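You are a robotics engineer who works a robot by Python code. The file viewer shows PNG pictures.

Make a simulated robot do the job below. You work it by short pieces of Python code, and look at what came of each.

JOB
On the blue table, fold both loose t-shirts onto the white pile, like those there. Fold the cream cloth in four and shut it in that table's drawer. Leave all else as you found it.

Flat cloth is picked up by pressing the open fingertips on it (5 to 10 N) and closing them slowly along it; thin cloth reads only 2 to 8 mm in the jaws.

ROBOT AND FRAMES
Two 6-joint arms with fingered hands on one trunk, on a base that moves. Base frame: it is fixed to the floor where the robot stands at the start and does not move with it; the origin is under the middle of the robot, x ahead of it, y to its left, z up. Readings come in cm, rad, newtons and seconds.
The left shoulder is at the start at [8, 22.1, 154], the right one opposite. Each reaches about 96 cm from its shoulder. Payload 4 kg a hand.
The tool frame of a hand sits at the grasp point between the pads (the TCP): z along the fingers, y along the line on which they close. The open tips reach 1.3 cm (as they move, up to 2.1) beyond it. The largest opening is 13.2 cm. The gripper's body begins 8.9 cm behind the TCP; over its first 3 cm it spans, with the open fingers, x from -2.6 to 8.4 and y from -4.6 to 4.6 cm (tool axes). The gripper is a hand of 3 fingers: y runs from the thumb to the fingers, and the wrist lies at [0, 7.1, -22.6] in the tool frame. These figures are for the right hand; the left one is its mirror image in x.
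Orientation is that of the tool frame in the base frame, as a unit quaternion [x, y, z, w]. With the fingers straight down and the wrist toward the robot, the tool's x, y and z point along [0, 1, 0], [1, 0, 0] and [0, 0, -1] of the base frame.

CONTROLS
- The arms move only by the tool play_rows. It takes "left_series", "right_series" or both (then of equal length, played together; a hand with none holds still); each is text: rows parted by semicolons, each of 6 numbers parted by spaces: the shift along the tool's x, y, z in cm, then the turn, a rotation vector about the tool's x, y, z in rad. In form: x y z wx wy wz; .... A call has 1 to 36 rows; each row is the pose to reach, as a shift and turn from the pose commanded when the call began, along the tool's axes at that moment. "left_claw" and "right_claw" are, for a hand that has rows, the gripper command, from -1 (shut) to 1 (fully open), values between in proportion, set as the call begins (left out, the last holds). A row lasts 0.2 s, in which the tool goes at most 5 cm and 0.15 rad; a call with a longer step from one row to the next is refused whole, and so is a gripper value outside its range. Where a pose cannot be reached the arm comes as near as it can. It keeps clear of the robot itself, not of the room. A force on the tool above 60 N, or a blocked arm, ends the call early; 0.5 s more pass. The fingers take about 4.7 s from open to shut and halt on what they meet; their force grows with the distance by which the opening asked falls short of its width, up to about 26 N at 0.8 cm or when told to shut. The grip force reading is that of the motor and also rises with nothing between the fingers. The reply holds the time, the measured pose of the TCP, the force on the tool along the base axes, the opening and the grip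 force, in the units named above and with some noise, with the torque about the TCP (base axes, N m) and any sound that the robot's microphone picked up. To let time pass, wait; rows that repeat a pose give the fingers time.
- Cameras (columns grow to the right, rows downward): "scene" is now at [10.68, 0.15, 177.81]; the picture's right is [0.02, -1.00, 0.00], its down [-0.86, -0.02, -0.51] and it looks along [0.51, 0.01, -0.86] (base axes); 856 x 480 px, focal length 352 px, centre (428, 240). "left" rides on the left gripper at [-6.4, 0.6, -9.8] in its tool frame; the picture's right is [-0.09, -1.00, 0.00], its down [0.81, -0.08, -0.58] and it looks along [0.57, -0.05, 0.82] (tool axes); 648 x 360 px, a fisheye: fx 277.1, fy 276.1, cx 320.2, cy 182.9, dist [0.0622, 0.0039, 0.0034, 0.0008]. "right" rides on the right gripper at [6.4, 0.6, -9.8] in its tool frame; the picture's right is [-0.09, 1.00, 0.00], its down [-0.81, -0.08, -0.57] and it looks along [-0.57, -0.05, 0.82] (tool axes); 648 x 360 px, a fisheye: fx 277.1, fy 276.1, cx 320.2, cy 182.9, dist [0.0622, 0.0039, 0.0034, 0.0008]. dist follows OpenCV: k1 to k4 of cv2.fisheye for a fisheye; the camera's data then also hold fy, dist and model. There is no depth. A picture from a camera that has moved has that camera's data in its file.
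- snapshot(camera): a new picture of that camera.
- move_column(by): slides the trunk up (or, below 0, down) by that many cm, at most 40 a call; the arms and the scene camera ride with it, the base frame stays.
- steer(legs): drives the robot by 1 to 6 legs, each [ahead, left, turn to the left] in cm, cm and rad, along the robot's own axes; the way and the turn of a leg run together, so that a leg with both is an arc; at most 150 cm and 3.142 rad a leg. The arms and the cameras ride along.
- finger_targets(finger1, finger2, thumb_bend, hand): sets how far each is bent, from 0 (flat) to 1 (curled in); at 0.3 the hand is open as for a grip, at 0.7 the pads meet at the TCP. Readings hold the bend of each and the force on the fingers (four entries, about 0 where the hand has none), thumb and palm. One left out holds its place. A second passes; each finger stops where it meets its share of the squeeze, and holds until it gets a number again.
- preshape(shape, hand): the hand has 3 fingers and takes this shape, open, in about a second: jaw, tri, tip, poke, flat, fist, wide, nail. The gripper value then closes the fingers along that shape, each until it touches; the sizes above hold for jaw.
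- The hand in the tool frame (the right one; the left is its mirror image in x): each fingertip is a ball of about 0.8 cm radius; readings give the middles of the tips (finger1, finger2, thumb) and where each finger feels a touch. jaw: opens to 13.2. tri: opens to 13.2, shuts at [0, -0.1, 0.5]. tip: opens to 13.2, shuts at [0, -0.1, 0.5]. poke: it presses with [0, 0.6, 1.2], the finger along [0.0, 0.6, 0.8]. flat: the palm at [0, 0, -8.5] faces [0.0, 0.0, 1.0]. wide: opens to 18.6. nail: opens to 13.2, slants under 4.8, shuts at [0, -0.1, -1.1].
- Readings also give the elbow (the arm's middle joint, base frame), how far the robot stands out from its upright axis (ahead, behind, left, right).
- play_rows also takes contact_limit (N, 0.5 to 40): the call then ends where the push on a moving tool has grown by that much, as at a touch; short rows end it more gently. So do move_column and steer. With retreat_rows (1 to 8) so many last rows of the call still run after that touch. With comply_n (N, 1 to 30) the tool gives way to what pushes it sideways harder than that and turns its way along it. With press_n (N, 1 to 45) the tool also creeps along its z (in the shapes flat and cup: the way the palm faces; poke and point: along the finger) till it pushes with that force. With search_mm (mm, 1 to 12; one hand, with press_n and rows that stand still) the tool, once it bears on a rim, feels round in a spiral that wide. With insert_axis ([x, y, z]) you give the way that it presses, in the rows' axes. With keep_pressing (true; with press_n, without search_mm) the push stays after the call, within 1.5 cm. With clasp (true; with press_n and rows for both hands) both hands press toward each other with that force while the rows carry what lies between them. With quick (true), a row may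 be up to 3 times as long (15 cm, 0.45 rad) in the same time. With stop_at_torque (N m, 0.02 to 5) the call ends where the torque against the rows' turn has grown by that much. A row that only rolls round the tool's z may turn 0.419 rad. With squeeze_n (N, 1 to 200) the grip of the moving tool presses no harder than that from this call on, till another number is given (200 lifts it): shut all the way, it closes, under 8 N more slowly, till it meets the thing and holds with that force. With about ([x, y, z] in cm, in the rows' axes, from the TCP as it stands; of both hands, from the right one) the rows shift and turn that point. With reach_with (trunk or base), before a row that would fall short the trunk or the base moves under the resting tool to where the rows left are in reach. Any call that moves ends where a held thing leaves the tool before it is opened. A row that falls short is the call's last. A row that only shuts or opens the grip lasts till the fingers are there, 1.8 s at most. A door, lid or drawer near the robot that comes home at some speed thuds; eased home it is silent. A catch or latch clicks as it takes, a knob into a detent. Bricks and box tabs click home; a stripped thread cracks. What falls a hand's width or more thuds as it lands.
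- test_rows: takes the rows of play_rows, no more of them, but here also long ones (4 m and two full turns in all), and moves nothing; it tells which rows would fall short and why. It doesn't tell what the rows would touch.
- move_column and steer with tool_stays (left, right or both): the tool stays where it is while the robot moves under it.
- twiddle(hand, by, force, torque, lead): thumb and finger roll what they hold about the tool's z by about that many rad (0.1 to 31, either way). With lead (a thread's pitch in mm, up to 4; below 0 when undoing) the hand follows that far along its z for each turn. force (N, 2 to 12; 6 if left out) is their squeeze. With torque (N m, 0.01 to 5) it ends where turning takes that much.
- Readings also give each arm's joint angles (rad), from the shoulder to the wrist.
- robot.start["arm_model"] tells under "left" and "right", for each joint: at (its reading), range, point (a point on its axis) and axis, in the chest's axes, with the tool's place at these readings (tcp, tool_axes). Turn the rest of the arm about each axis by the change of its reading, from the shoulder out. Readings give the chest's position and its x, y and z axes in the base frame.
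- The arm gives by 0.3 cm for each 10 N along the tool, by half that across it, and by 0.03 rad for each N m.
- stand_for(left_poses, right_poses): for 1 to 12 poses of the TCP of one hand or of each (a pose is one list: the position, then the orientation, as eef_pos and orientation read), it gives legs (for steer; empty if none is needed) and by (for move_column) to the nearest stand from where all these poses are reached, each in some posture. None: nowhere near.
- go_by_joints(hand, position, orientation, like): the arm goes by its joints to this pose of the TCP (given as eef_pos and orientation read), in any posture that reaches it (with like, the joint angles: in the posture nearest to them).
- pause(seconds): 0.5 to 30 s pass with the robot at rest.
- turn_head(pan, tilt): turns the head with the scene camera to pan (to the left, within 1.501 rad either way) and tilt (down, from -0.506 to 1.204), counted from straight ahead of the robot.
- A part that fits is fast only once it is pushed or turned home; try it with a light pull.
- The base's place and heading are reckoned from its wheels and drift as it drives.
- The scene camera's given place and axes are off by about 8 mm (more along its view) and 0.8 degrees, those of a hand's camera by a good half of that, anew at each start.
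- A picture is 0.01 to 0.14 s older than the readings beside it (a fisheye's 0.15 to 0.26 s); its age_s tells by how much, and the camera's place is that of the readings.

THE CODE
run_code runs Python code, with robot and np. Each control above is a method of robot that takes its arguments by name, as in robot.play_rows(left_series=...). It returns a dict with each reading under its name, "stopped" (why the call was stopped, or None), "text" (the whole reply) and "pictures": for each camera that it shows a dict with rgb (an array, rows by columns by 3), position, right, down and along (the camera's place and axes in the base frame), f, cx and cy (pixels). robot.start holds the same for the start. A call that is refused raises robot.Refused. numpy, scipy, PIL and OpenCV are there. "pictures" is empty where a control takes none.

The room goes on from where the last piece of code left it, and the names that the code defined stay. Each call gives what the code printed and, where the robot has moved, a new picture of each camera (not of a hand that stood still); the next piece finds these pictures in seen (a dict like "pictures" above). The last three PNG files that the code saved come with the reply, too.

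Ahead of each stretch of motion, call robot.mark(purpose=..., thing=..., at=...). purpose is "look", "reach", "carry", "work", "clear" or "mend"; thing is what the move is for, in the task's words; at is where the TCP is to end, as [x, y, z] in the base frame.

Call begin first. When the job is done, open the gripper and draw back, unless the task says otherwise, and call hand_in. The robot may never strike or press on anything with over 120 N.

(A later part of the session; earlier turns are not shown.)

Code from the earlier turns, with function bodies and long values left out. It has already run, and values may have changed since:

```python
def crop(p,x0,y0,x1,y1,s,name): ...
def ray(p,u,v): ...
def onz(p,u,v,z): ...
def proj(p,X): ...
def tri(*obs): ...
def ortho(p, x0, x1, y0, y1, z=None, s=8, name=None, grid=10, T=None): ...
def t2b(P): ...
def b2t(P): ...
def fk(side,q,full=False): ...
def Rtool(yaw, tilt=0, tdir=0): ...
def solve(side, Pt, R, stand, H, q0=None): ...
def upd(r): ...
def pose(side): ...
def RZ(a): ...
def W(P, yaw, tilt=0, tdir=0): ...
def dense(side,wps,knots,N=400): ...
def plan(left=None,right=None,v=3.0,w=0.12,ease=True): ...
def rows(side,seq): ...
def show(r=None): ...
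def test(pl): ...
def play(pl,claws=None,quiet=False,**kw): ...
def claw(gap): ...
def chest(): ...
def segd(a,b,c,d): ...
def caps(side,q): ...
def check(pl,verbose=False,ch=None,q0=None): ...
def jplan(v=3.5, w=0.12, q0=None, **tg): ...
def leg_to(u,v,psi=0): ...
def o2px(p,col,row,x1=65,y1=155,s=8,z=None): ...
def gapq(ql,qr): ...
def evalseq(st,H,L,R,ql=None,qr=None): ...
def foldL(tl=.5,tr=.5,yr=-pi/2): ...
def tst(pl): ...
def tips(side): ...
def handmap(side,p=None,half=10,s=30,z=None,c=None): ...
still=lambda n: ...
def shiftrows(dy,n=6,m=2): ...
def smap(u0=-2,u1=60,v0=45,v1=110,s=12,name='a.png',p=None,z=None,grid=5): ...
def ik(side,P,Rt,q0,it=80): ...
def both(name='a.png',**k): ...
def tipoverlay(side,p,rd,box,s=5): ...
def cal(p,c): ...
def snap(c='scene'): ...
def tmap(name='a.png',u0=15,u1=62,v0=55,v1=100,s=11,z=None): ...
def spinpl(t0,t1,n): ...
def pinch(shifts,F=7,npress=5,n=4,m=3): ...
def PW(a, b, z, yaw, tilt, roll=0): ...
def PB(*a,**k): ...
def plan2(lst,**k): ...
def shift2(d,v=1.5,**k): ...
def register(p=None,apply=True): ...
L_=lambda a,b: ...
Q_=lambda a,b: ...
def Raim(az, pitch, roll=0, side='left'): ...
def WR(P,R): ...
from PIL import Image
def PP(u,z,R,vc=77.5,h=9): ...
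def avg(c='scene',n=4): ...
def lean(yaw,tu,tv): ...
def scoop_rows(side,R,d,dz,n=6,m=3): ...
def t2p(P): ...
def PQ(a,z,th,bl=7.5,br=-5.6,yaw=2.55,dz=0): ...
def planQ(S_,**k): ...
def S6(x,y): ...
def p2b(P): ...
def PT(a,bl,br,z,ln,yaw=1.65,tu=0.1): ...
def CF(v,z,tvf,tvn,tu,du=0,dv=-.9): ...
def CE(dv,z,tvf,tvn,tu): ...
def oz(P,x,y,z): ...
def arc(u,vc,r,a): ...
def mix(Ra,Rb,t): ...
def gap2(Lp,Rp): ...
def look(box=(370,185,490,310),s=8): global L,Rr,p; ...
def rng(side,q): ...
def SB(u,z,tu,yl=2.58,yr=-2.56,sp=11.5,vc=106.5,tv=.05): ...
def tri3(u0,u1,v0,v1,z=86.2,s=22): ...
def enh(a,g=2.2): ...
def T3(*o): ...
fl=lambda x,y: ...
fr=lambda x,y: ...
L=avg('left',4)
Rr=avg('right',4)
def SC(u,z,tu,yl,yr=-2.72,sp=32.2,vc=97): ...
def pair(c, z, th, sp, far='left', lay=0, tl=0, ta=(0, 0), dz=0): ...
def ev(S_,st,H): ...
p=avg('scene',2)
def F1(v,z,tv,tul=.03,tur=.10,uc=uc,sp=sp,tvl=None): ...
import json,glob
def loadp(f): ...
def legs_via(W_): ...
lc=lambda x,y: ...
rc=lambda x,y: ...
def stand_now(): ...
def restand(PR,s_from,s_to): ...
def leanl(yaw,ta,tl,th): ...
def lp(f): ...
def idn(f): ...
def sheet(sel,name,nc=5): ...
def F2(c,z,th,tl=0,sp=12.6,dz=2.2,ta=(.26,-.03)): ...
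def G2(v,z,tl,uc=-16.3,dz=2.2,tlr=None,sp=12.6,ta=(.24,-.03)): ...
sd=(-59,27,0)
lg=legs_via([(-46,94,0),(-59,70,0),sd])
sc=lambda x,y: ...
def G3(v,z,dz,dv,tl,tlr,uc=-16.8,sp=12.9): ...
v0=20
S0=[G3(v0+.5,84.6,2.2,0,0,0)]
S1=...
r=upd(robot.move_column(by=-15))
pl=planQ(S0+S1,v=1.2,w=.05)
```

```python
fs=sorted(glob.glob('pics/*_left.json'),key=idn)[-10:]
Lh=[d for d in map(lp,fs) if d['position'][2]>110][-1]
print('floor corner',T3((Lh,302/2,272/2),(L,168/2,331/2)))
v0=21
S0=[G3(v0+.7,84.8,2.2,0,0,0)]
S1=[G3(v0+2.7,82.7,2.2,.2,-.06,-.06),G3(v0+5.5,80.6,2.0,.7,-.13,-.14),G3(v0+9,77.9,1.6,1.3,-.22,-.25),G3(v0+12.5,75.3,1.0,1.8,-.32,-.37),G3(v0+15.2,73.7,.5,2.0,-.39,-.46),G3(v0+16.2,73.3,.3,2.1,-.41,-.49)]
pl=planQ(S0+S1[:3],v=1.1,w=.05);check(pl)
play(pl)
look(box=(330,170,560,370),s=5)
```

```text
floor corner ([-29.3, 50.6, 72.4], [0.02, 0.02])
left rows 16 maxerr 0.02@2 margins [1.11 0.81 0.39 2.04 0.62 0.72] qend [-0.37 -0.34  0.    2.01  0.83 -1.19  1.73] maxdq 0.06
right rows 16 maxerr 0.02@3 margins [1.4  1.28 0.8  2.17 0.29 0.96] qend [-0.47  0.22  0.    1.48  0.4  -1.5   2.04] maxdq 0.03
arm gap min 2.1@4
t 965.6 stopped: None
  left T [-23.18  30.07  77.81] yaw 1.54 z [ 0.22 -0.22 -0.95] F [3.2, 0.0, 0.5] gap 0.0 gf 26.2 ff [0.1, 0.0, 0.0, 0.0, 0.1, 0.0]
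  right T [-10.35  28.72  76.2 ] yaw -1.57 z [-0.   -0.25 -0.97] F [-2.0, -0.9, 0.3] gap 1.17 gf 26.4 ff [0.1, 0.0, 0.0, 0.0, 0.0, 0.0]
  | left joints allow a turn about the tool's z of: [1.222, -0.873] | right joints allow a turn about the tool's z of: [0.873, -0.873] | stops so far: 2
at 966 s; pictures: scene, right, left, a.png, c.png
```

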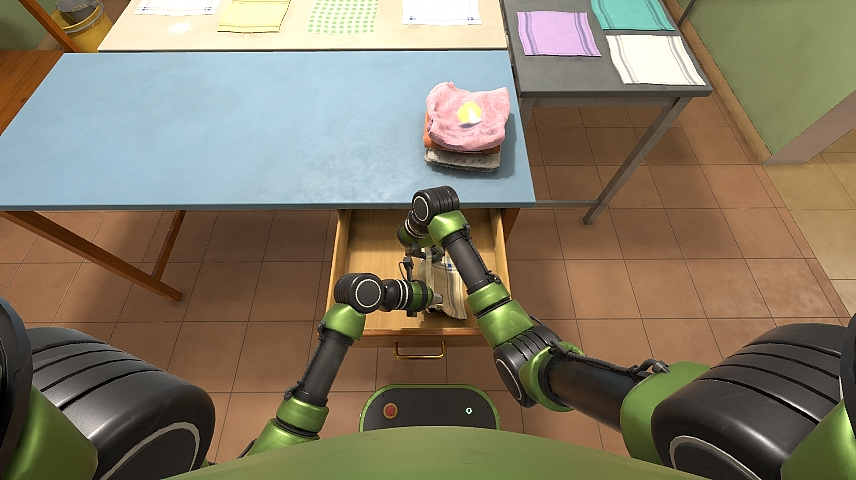

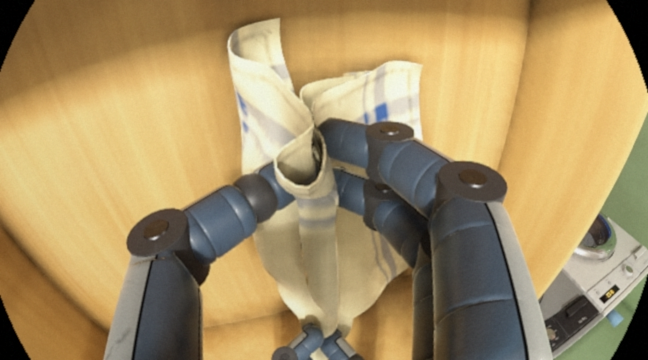

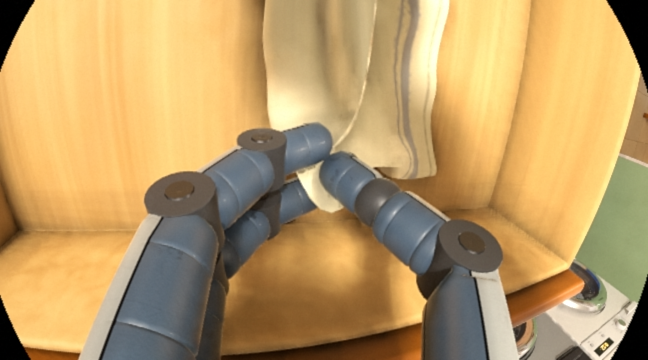

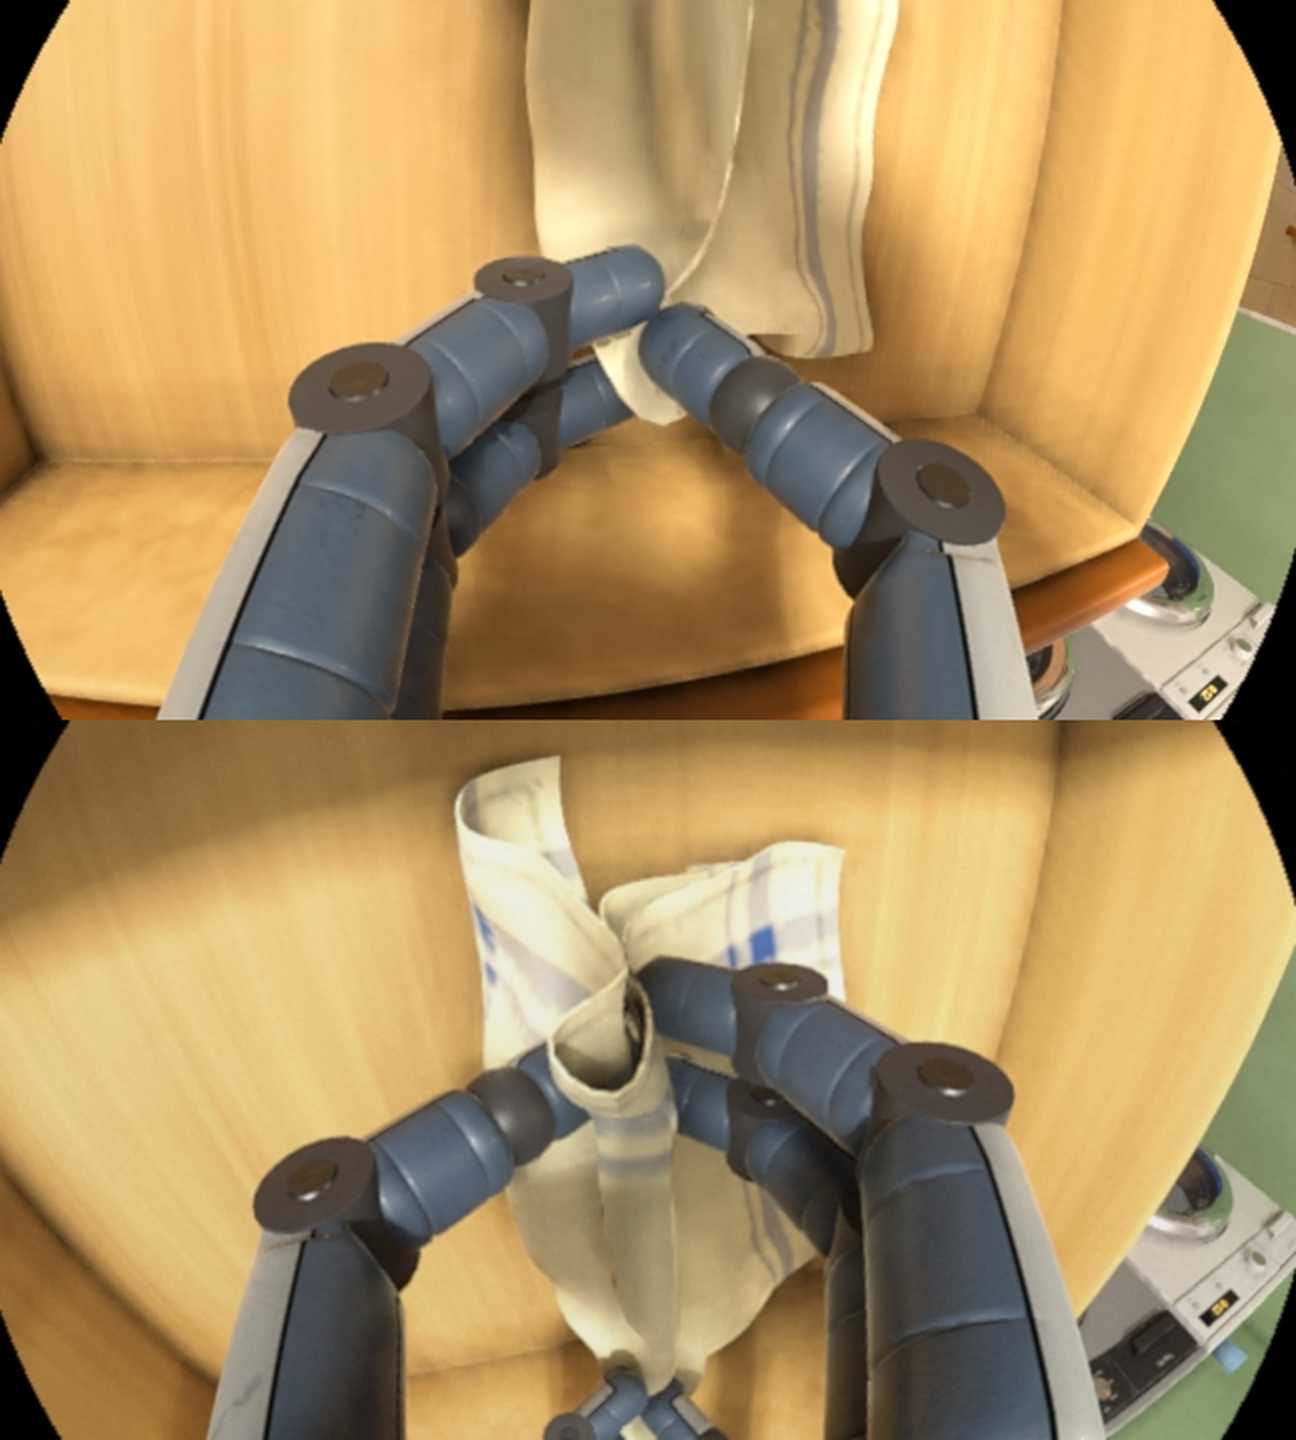

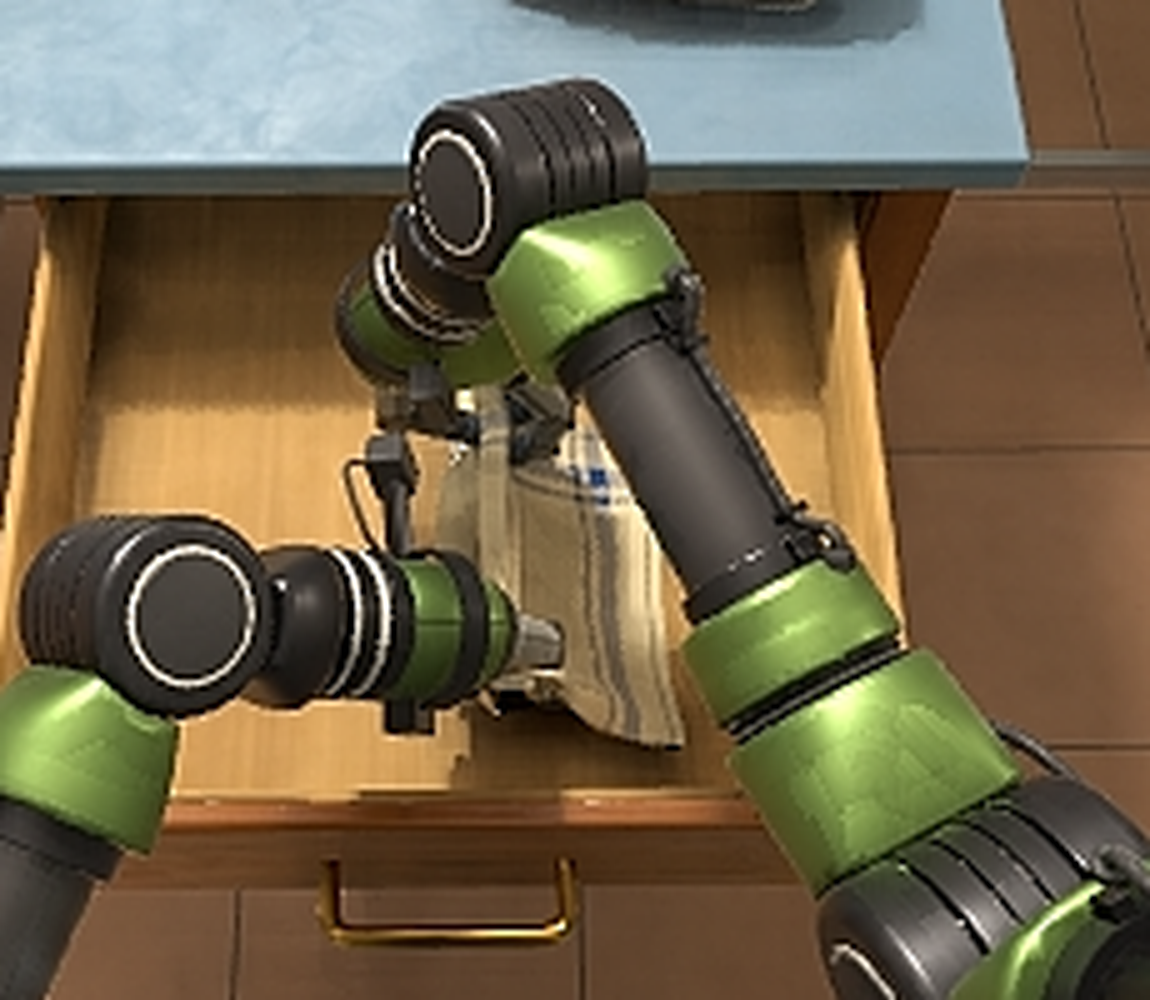

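```python
fs=sorted(glob.glob('pics/*_left.json'),key=idn)[-14:]
Ls=list(map(lp,fs));Lm=[d for d in Ls if 95<d['position'][2]<100][-1]
print(T3((Lm,168/2,331/2),(L,38/2,462/2)),T3((Lm,882/2,378/2),(L,978/2,415/2)))
for z in(69.5,70.5,71.5,72.5):
    print(z,'L corners',oz(L,38/2,462/2,z),oz(L,978/2,415/2,z),'R seam',oz(Rr,1035/2,200/2,z),oz(Rr,130/2,555/2,z),'Lm',oz(Lm,168/2,331/2,z),oz(Lm,882/2,378/2,z))
sc=lambda x,y:(330+x/5-.5,170+y/5-.5)
print('top fold-1 corner',T3((L,873/2,349/2),(p,*sc(683,746))),'square',T3((Rr,763/2,223/2),(p,*sc(597,478))))
print('low corner',oz(Rr,559/2,37/2,70.7),'top corner',oz(Rr,844/2,128/2,71))
```

```text
([-30.1, 52.9, 70.5], [0.23, 0.23]) ([-29.8, 10.2, 71.0], [0.06, 0.06])
69.5 L corners [-30.7  53.7  69.5] [-30.8   8.3  69.5] R seam [-11.9   8.2  69.5] [-20.1  51.9  69.5] Lm [-30.5  54.2  69.5] [-30.3   9.4  69.5]
70.5 L corners [-30.1  52.6  70.5] [-30.2   9.6  70.5] R seam [-11.5   9.6  70.5] [-19.1  50.6  70.5] Lm [-30.1  53.2  70.5] [-30.   10.   70.5]
71.5 L corners [-29.5  51.4  71.5] [-29.6  10.9  71.5] R seam [-11.   10.9  71.5] [-18.1  49.3  71.5] Lm [-29.7  52.2  71.5] [-29.6  10.5  71.5]
72.5 L corners [-28.9  50.3  72.5] [-28.9  12.3  72.5] R seam [-10.5  12.3  72.5] [-17.2  48.   72.5] Lm [-29.3  51.2  72.5] [-29.2  11.1  72.5]
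top fold-1 corner ([-25.7, 19.4, 72.3], [0.03, 0.03]) square ([-10.6, 23.0, 71.1], [0.03, 0.03])
low corner [-4.6 28.5 70.7] top corner [-7.9 20.2 71. ]
at 966 s; pictures: none, as the robot has not moved
```

```python
S2=[G3(34.5,76.1,1.3,1.5,-.29,-.34,sp=12.75),G3(38.2,74.5,.7,1.7,-.35,-.44,sp=12.7),G3(40.4,73.6,.3,1.8,-.37,-.5,sp=12.65)]
pl=planQ(S2,v=1.0,w=.05);check(pl)
if tst(pl):
    robot.mark(purpose='carry',thing='cream cloth',at=list(map(float,S2[-1][1][0])))
    play(pl,contact_limit=8)
    look(box=(330,170,560,370),s=5)
```

```text
left rows 14 maxerr 0.02@12 margins [1.53 0.77 0.56 1.78 0.47 1.3 ] qend [ 0.17 -0.36  0.    1.83  1.09 -1.54  1.24] maxdq 0.05
right rows 14 maxerr 0.02@0 margins [1.14 1.38 0.92 2.47 0.52 0.74] qend [-0.73  0.51  0.    0.95  0.15 -1.33  2.26] maxdq 0.06
arm gap min 1.6@13
['every row is in reach']
t 971.6 stopped: None
  left T [-23.15  40.31  73.59] yaw 1.53 z [ 0.21 -0.35 -0.91] F [2.1, 0.2, 0.8] gap 0.0 gf 11.8 ff [0.0, 0.0, 0.1, 0.1, 0.0, 0.1]
  right T [-10.36  38.55  73.36] yaw -1.57 z [ 0.   -0.48 -0.88] F [-1.2, -0.5, 1.1] gap 1.14 gf 26.0 ff [0.0, 0.1, 0.0, 0.1, 0.0, 0.0]
  | left joints allow a turn about the tool's z of: [1.047, -1.222] | right joints allow a turn about the tool's z of: [0.698, -0.873] | stops so far: 2
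at 972 s; pictures: scene, right, left, a.png, c.png
```

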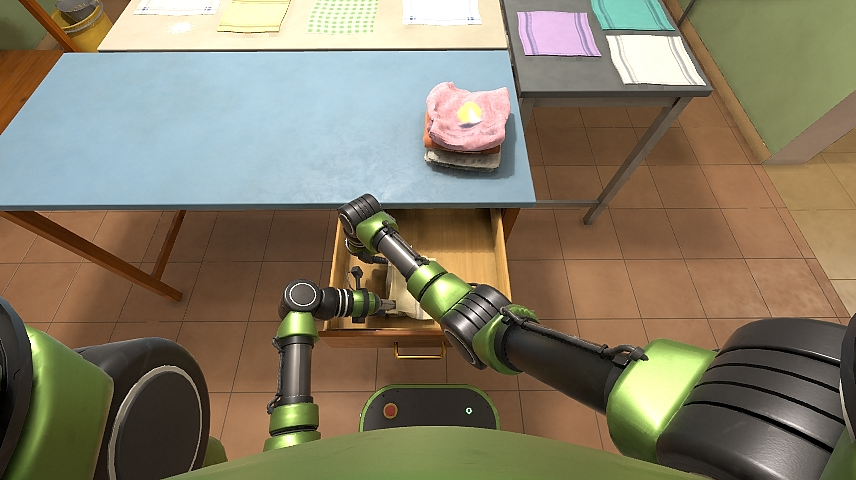

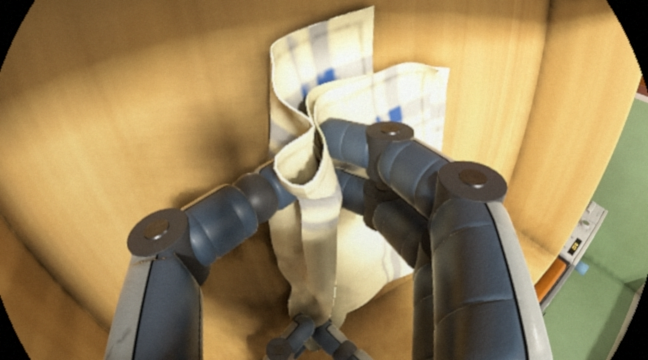

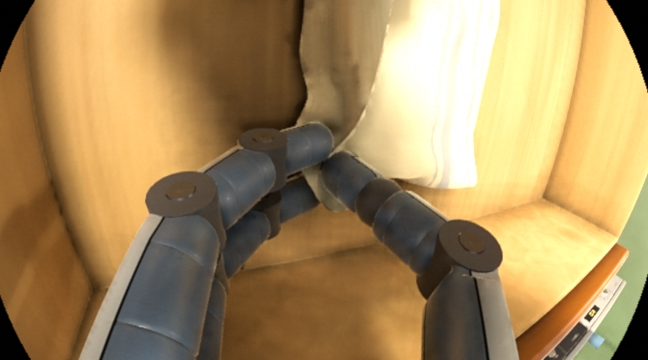

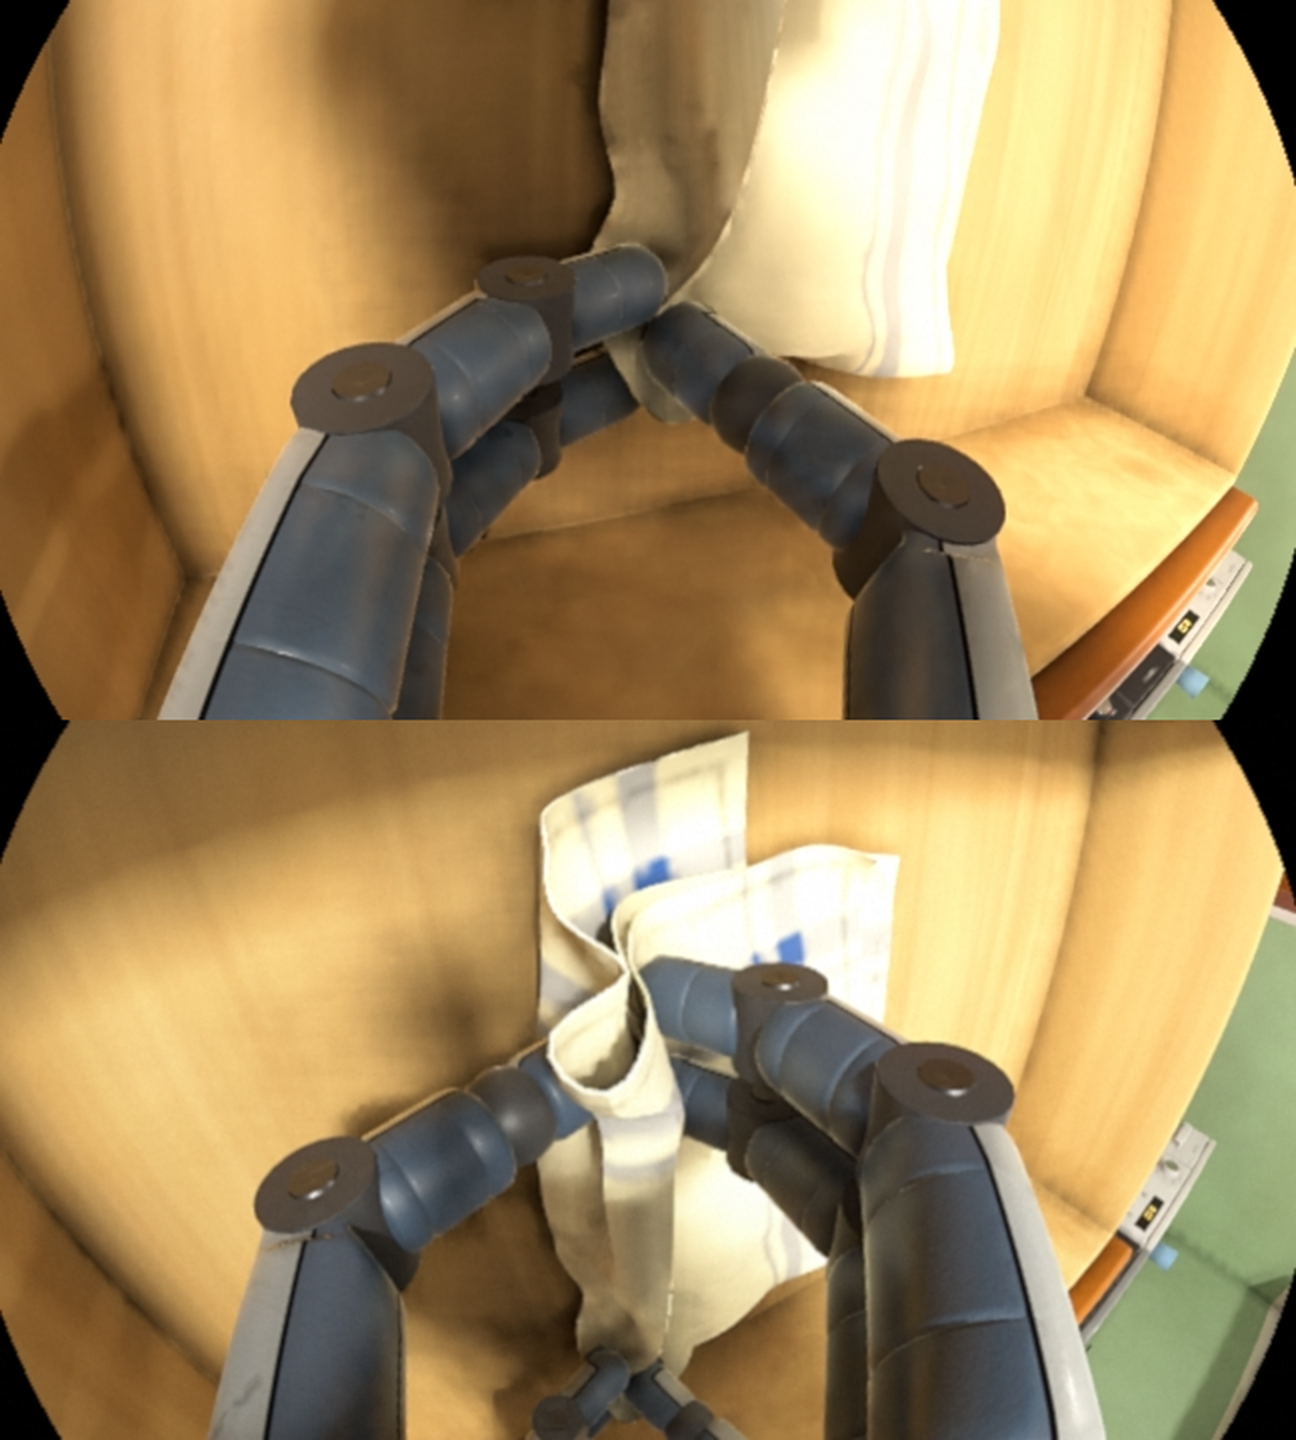

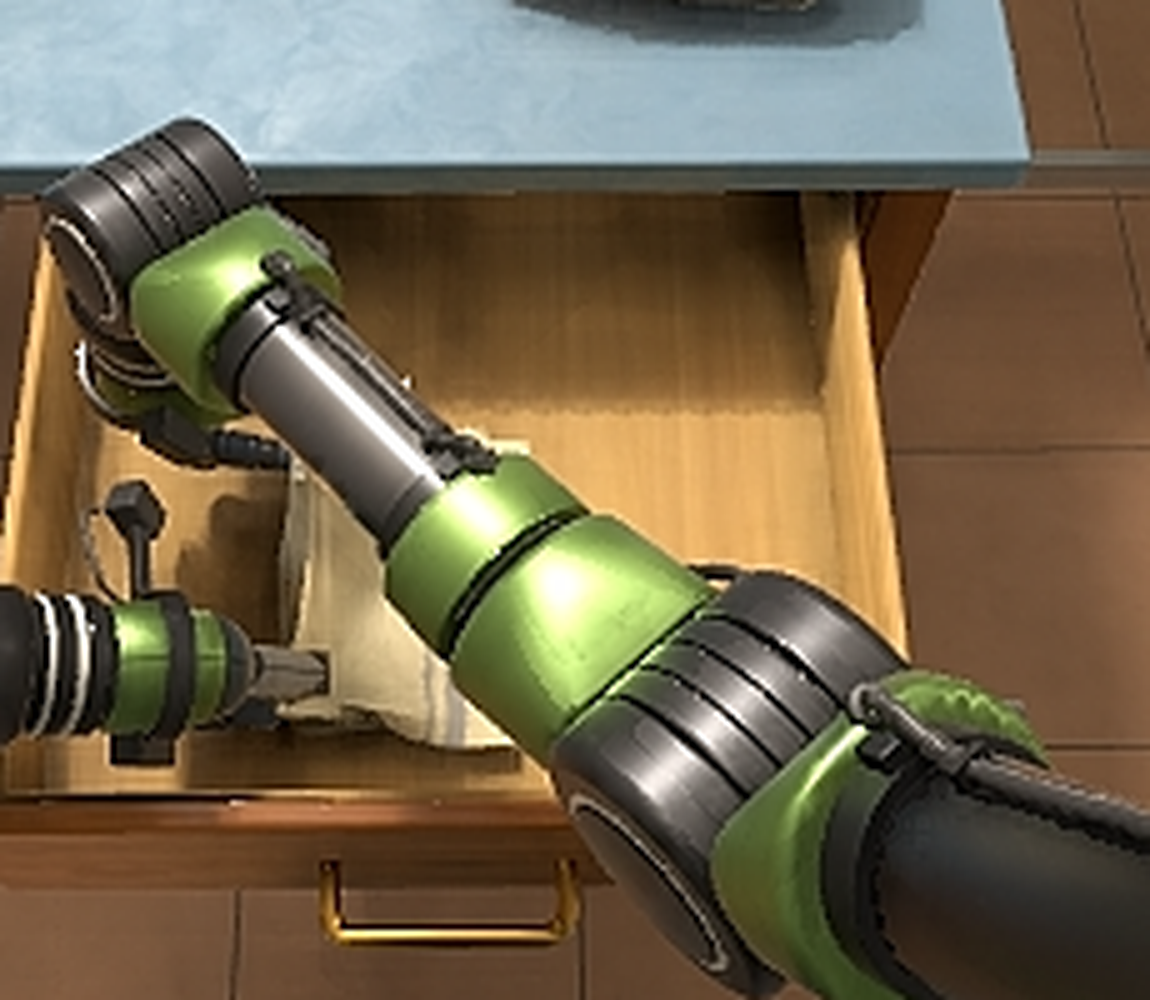

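```python
Image.fromarray(np.hstack([enh(ortho(P_,-32,2,22,52,s=19,T=t2b,z=71.2,grid=2),2).astype(np.uint8) for P_ in (L,Rr,p)])).save('b.png')
sc=lambda x,y:(330+x/5-.5,170+y/5-.5)
print('low corner',T3((Rr,747/2,13/2),(p,*sc(408,378))),'top corner',T3((Rr,899/2,137/2),(p,*sc(530,443))))
for z in(71,72): print(z,oz(Rr,541/2,100/2,z),oz(Rr,540/2,420/2,z),oz(L,602/2,90/2,z),oz(L,953/2,370/2,z))
Image.fromarray(enh(Rr['rgb'],2.5)[0:260,220:480].astype(np.uint8)).resize((1300,1300),Image.LANCZOS).save('a.png')
```

```text
low corner ([-4.4, 33.4, 71.1], [0.03, 0.03]) top corner ([-8.3, 26.6, 70.7], [0.01, 0.01])
71 [-5.7 38.7 71. ] [-13.6  40.2  71. ] [-18.   40.2  71. ] [-26.5  25.3  71. ]
72 [-5.6 39.  72. ] [-12.7  40.4  72. ] [-18.1  40.6  72. ] [-25.9  26.8  72. ]
at 972 s; pictures: b.png, a.png
```

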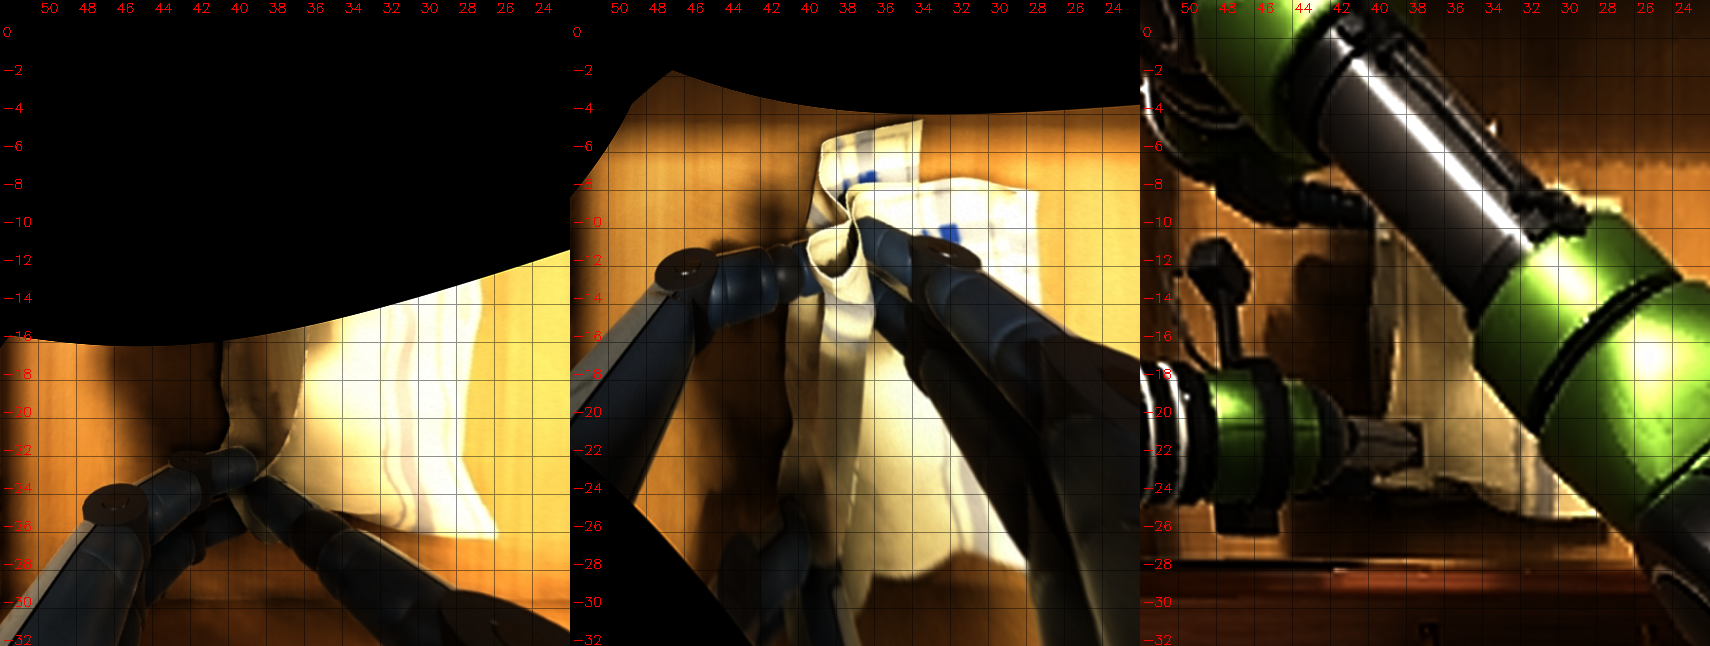

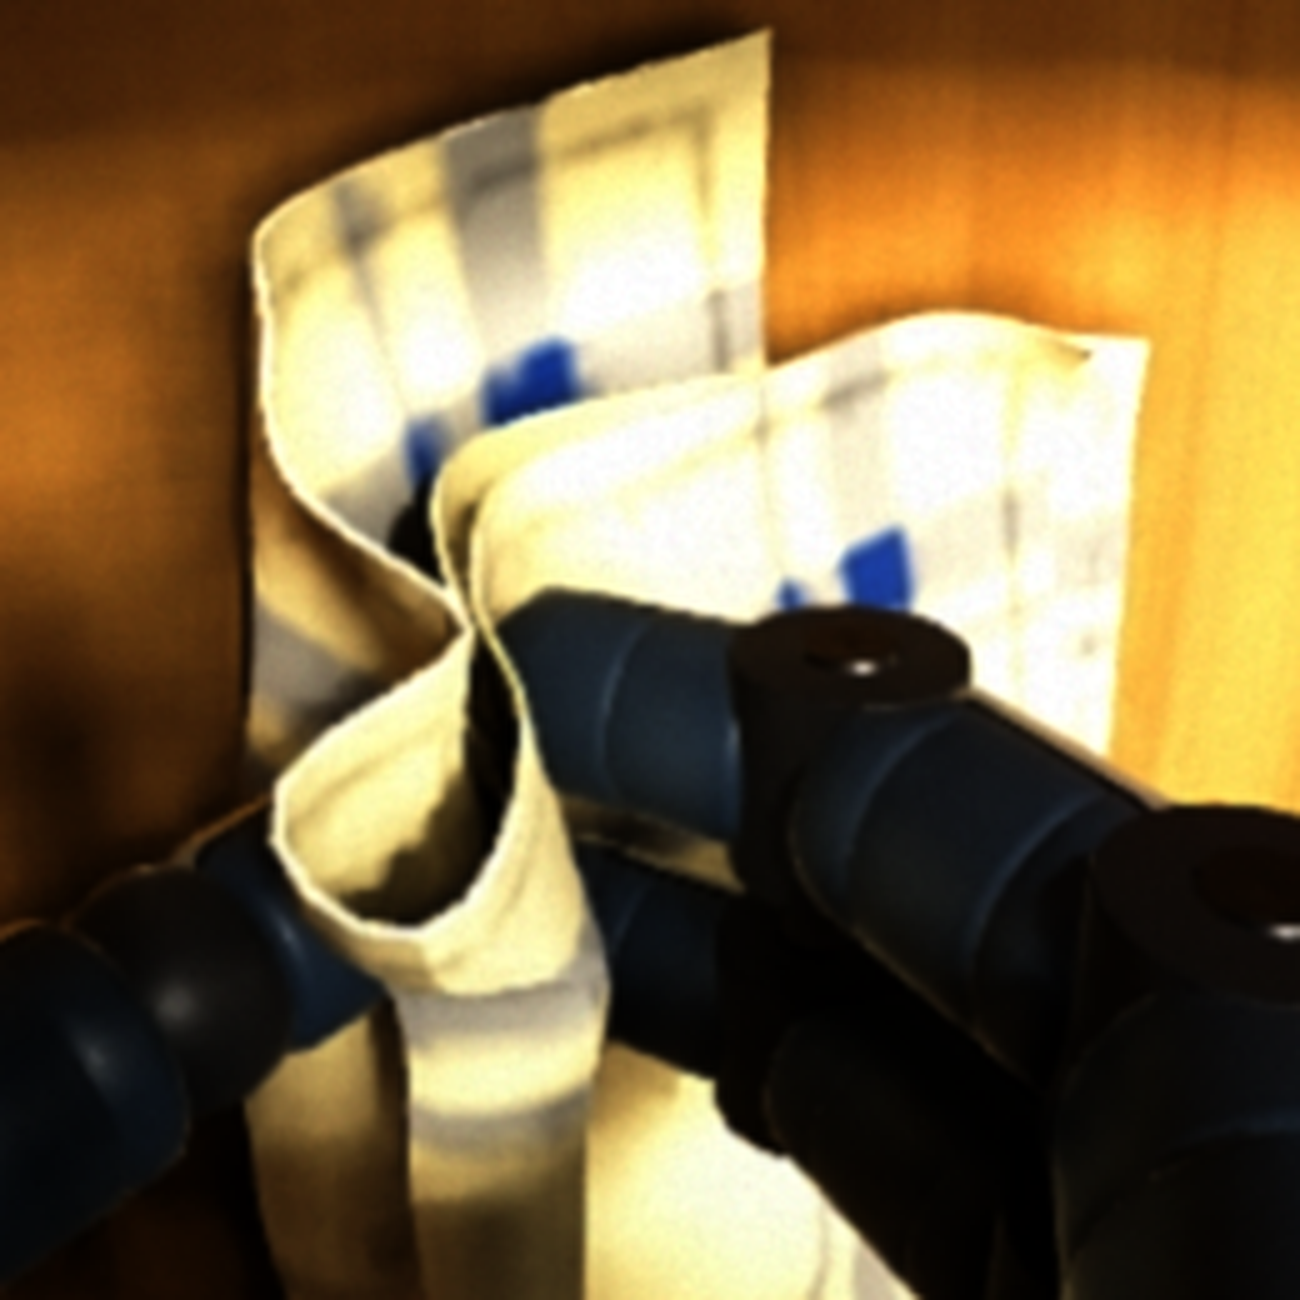

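```python
print(oz(L,120/2,430/2,70.75),oz(L,187/2,577/2,70.75),oz(Rr,110/2,535/2,70.75))
robot.mark(purpose='work',thing='cream cloth',at=list(map(float,t2b(np.array([-10.4,42.2,72.4])))))
Pl,Rl=pose('left');Pr,Rr_=pose('right')
pl=plan(left=[(Pl-[0,0,.7],Rl)],right=[(Pr-[0,0,.4],Rr_)],v=.4,ease=False);play(pl,quiet=True,contact_limit=4)
r=upd(robot.play_rows(left_series=still(5),right_series=still(5),press_n=3));show(r)
R0=avg('right',1)
Image.fromarray(np.vstack([enh(avg('left',1)['rgb'],2),enh(R0['rgb'],2)]).astype(np.uint8)).resize((1296,1440),Image.LANCZOS).save('a.png')
```

```text
[-25.2  52.4  70.8] [-29.9  52.2  70.8] [-12.2  51.8  70.8]
t 973.9 stopped: None
  left T [-23.11  40.3   72.92] yaw 1.53 z [ 0.21 -0.35 -0.91] F [2.5, 0.2, 2.6] gap 0.0 gf 26.2 ff [0.0, 0.0, 0.1, 0.0, 0.0, 0.1]
  right T [-10.4   38.57  72.9 ] yaw -1.57 z [ 0.   -0.48 -0.88] F [-1.6, -0.4, 3.1] gap 1.14 gf 26.2 ff [0.0, 0.0, 0.0, 0.0, 0.0, 0.0]
  | left_mean force: [2.73, 0.38, 2.84] | right_mean force: [-1.98, -0.78, 2.98] | left joints allow a turn about the tool's z of: [1.047, -1.222] | right joints allow a turn about the tool's z of: [0.524, -0.698] | stops so far: 2
at 974 s; pictures: scene, right, left, a.png
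```

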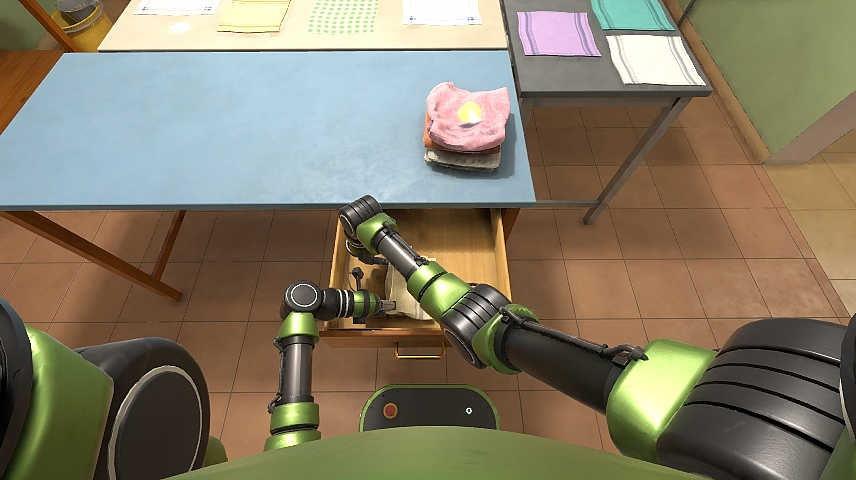

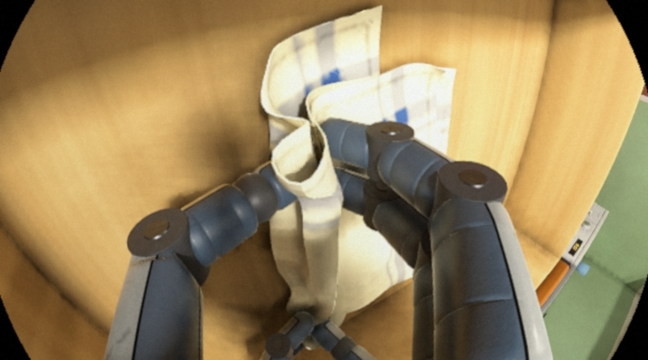

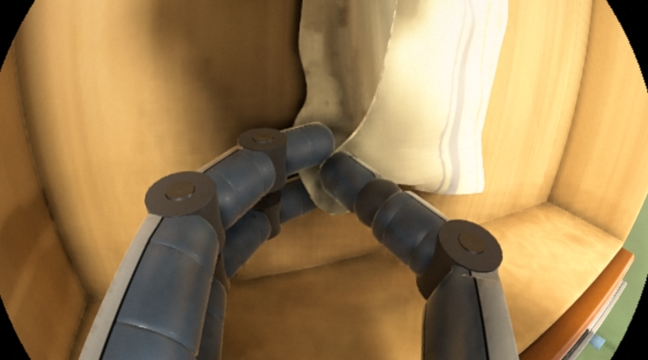

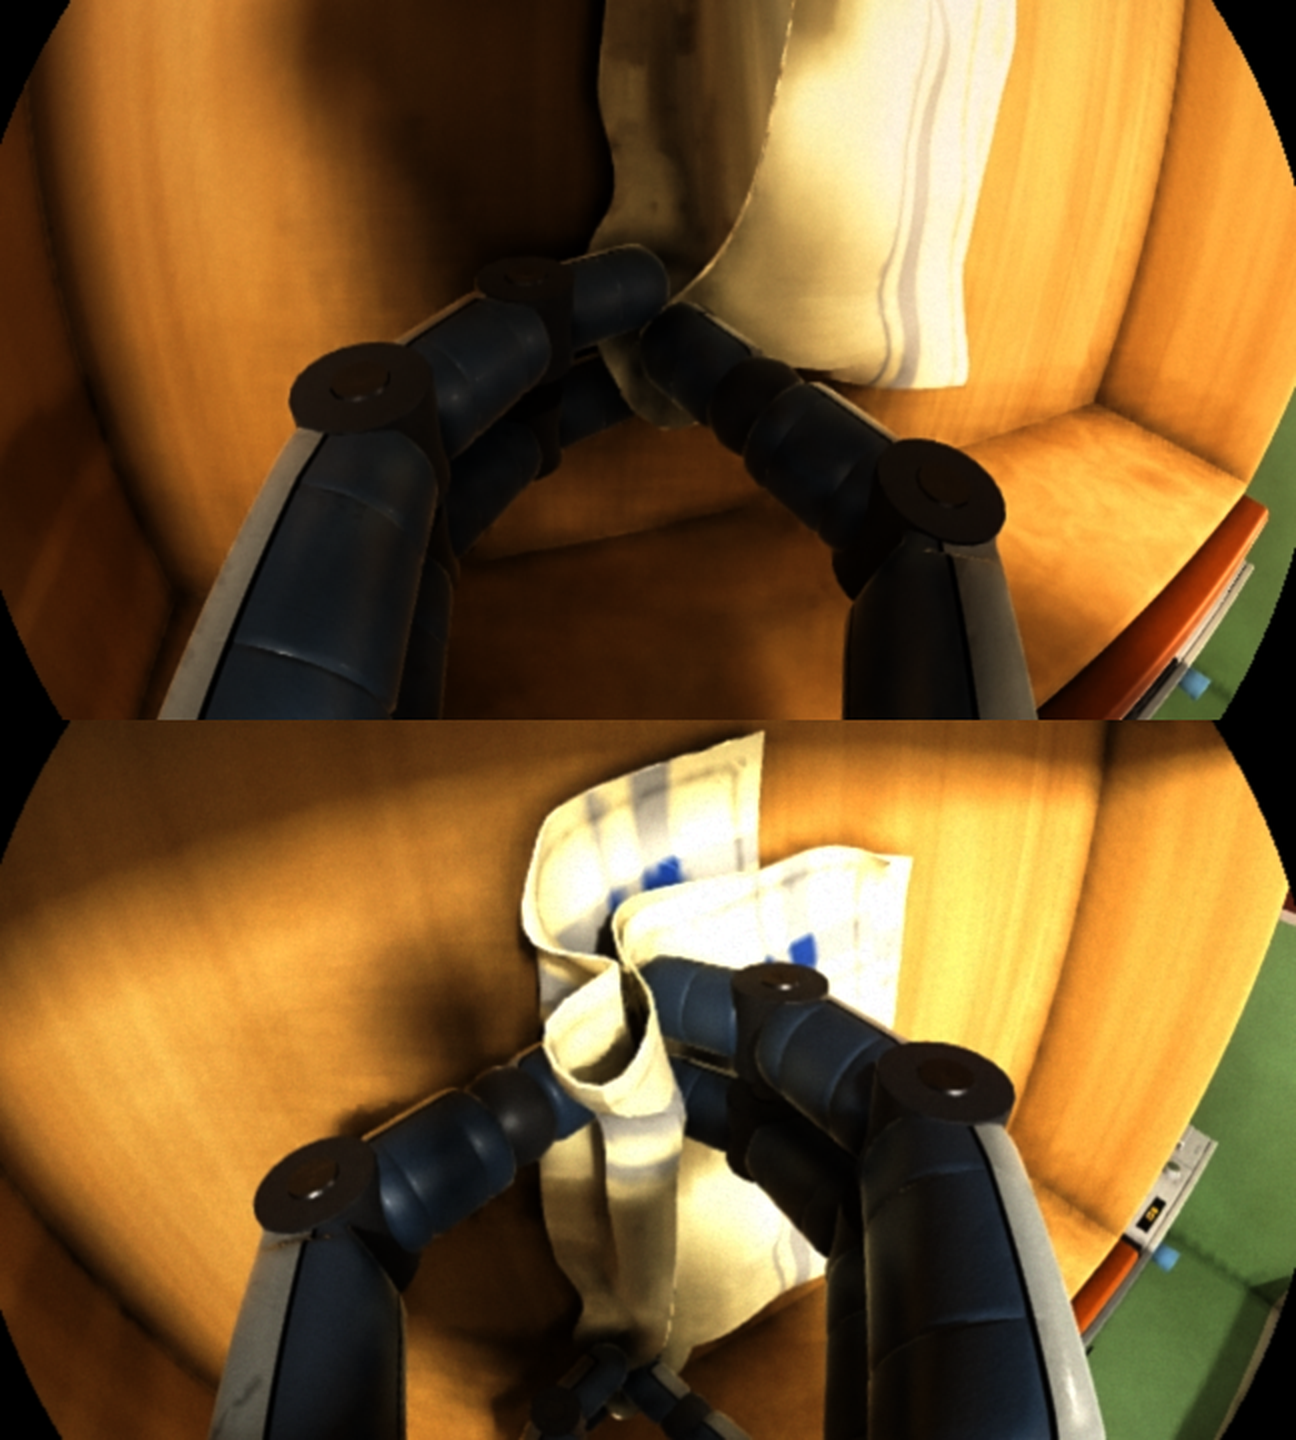

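```python
pl=plan(left=[WR((-23.1,42.7,72.8),lean(1.57,.22,-.28))],right=[WR((-10.35,42.3,72.7),lean(-1.57,0,-.35))],v=.45,w=.03);check(pl)
play(pl,press_n=3.5)
look(box=(330,170,560,370),s=5)
Image.fromarray(np.hstack([enh(ortho(P_,-32,2,22,52,s=19,T=t2b,z=71.2,grid=2),2).astype(np.uint8) for P_ in (L,Rr,p)])).save('b.png')
```

```text
left rows 11 maxerr 0.00@0 margins [1.67 0.79 0.72 1.79 0.47 1.76] qend [ 0.2  -0.36  0.    1.85  1.   -1.54  1.24] maxdq 0.01
right rows 11 maxerr 0.01@0 margins [1.14 1.65 0.9  2.58 0.69 0.75] qend [-0.73  0.52  0.    0.93  0.28 -1.23  2.22] maxdq 0.01
arm gap min 1.6@0
t 976.4 stopped: None
  left T [-23.    42.44  72.22] yaw 1.53 z [ 0.21 -0.28 -0.93] F [2.8, 0.1, 2.9] gap 0.0 gf 25.9 ff [0.1, 0.0, 0.0, 0.0, 0.0, 0.1]
  right T [-10.33  41.83  72.1 ] yaw -1.57 z [-0.   -0.35 -0.94] F [-1.2, -2.6, 5.2] gap 1.14 gf 25.9 ff [0.0, 0.1, 0.0, 0.1, 0.0, 0.1]
  | left joints allow a turn about the tool's z of: [1.047, -1.222] | right joints allow a turn about the tool's z of: [0.524, -0.698] | stops so far: 2
at 976 s; pictures: scene, right, left, a.png, c.png, b.png
```

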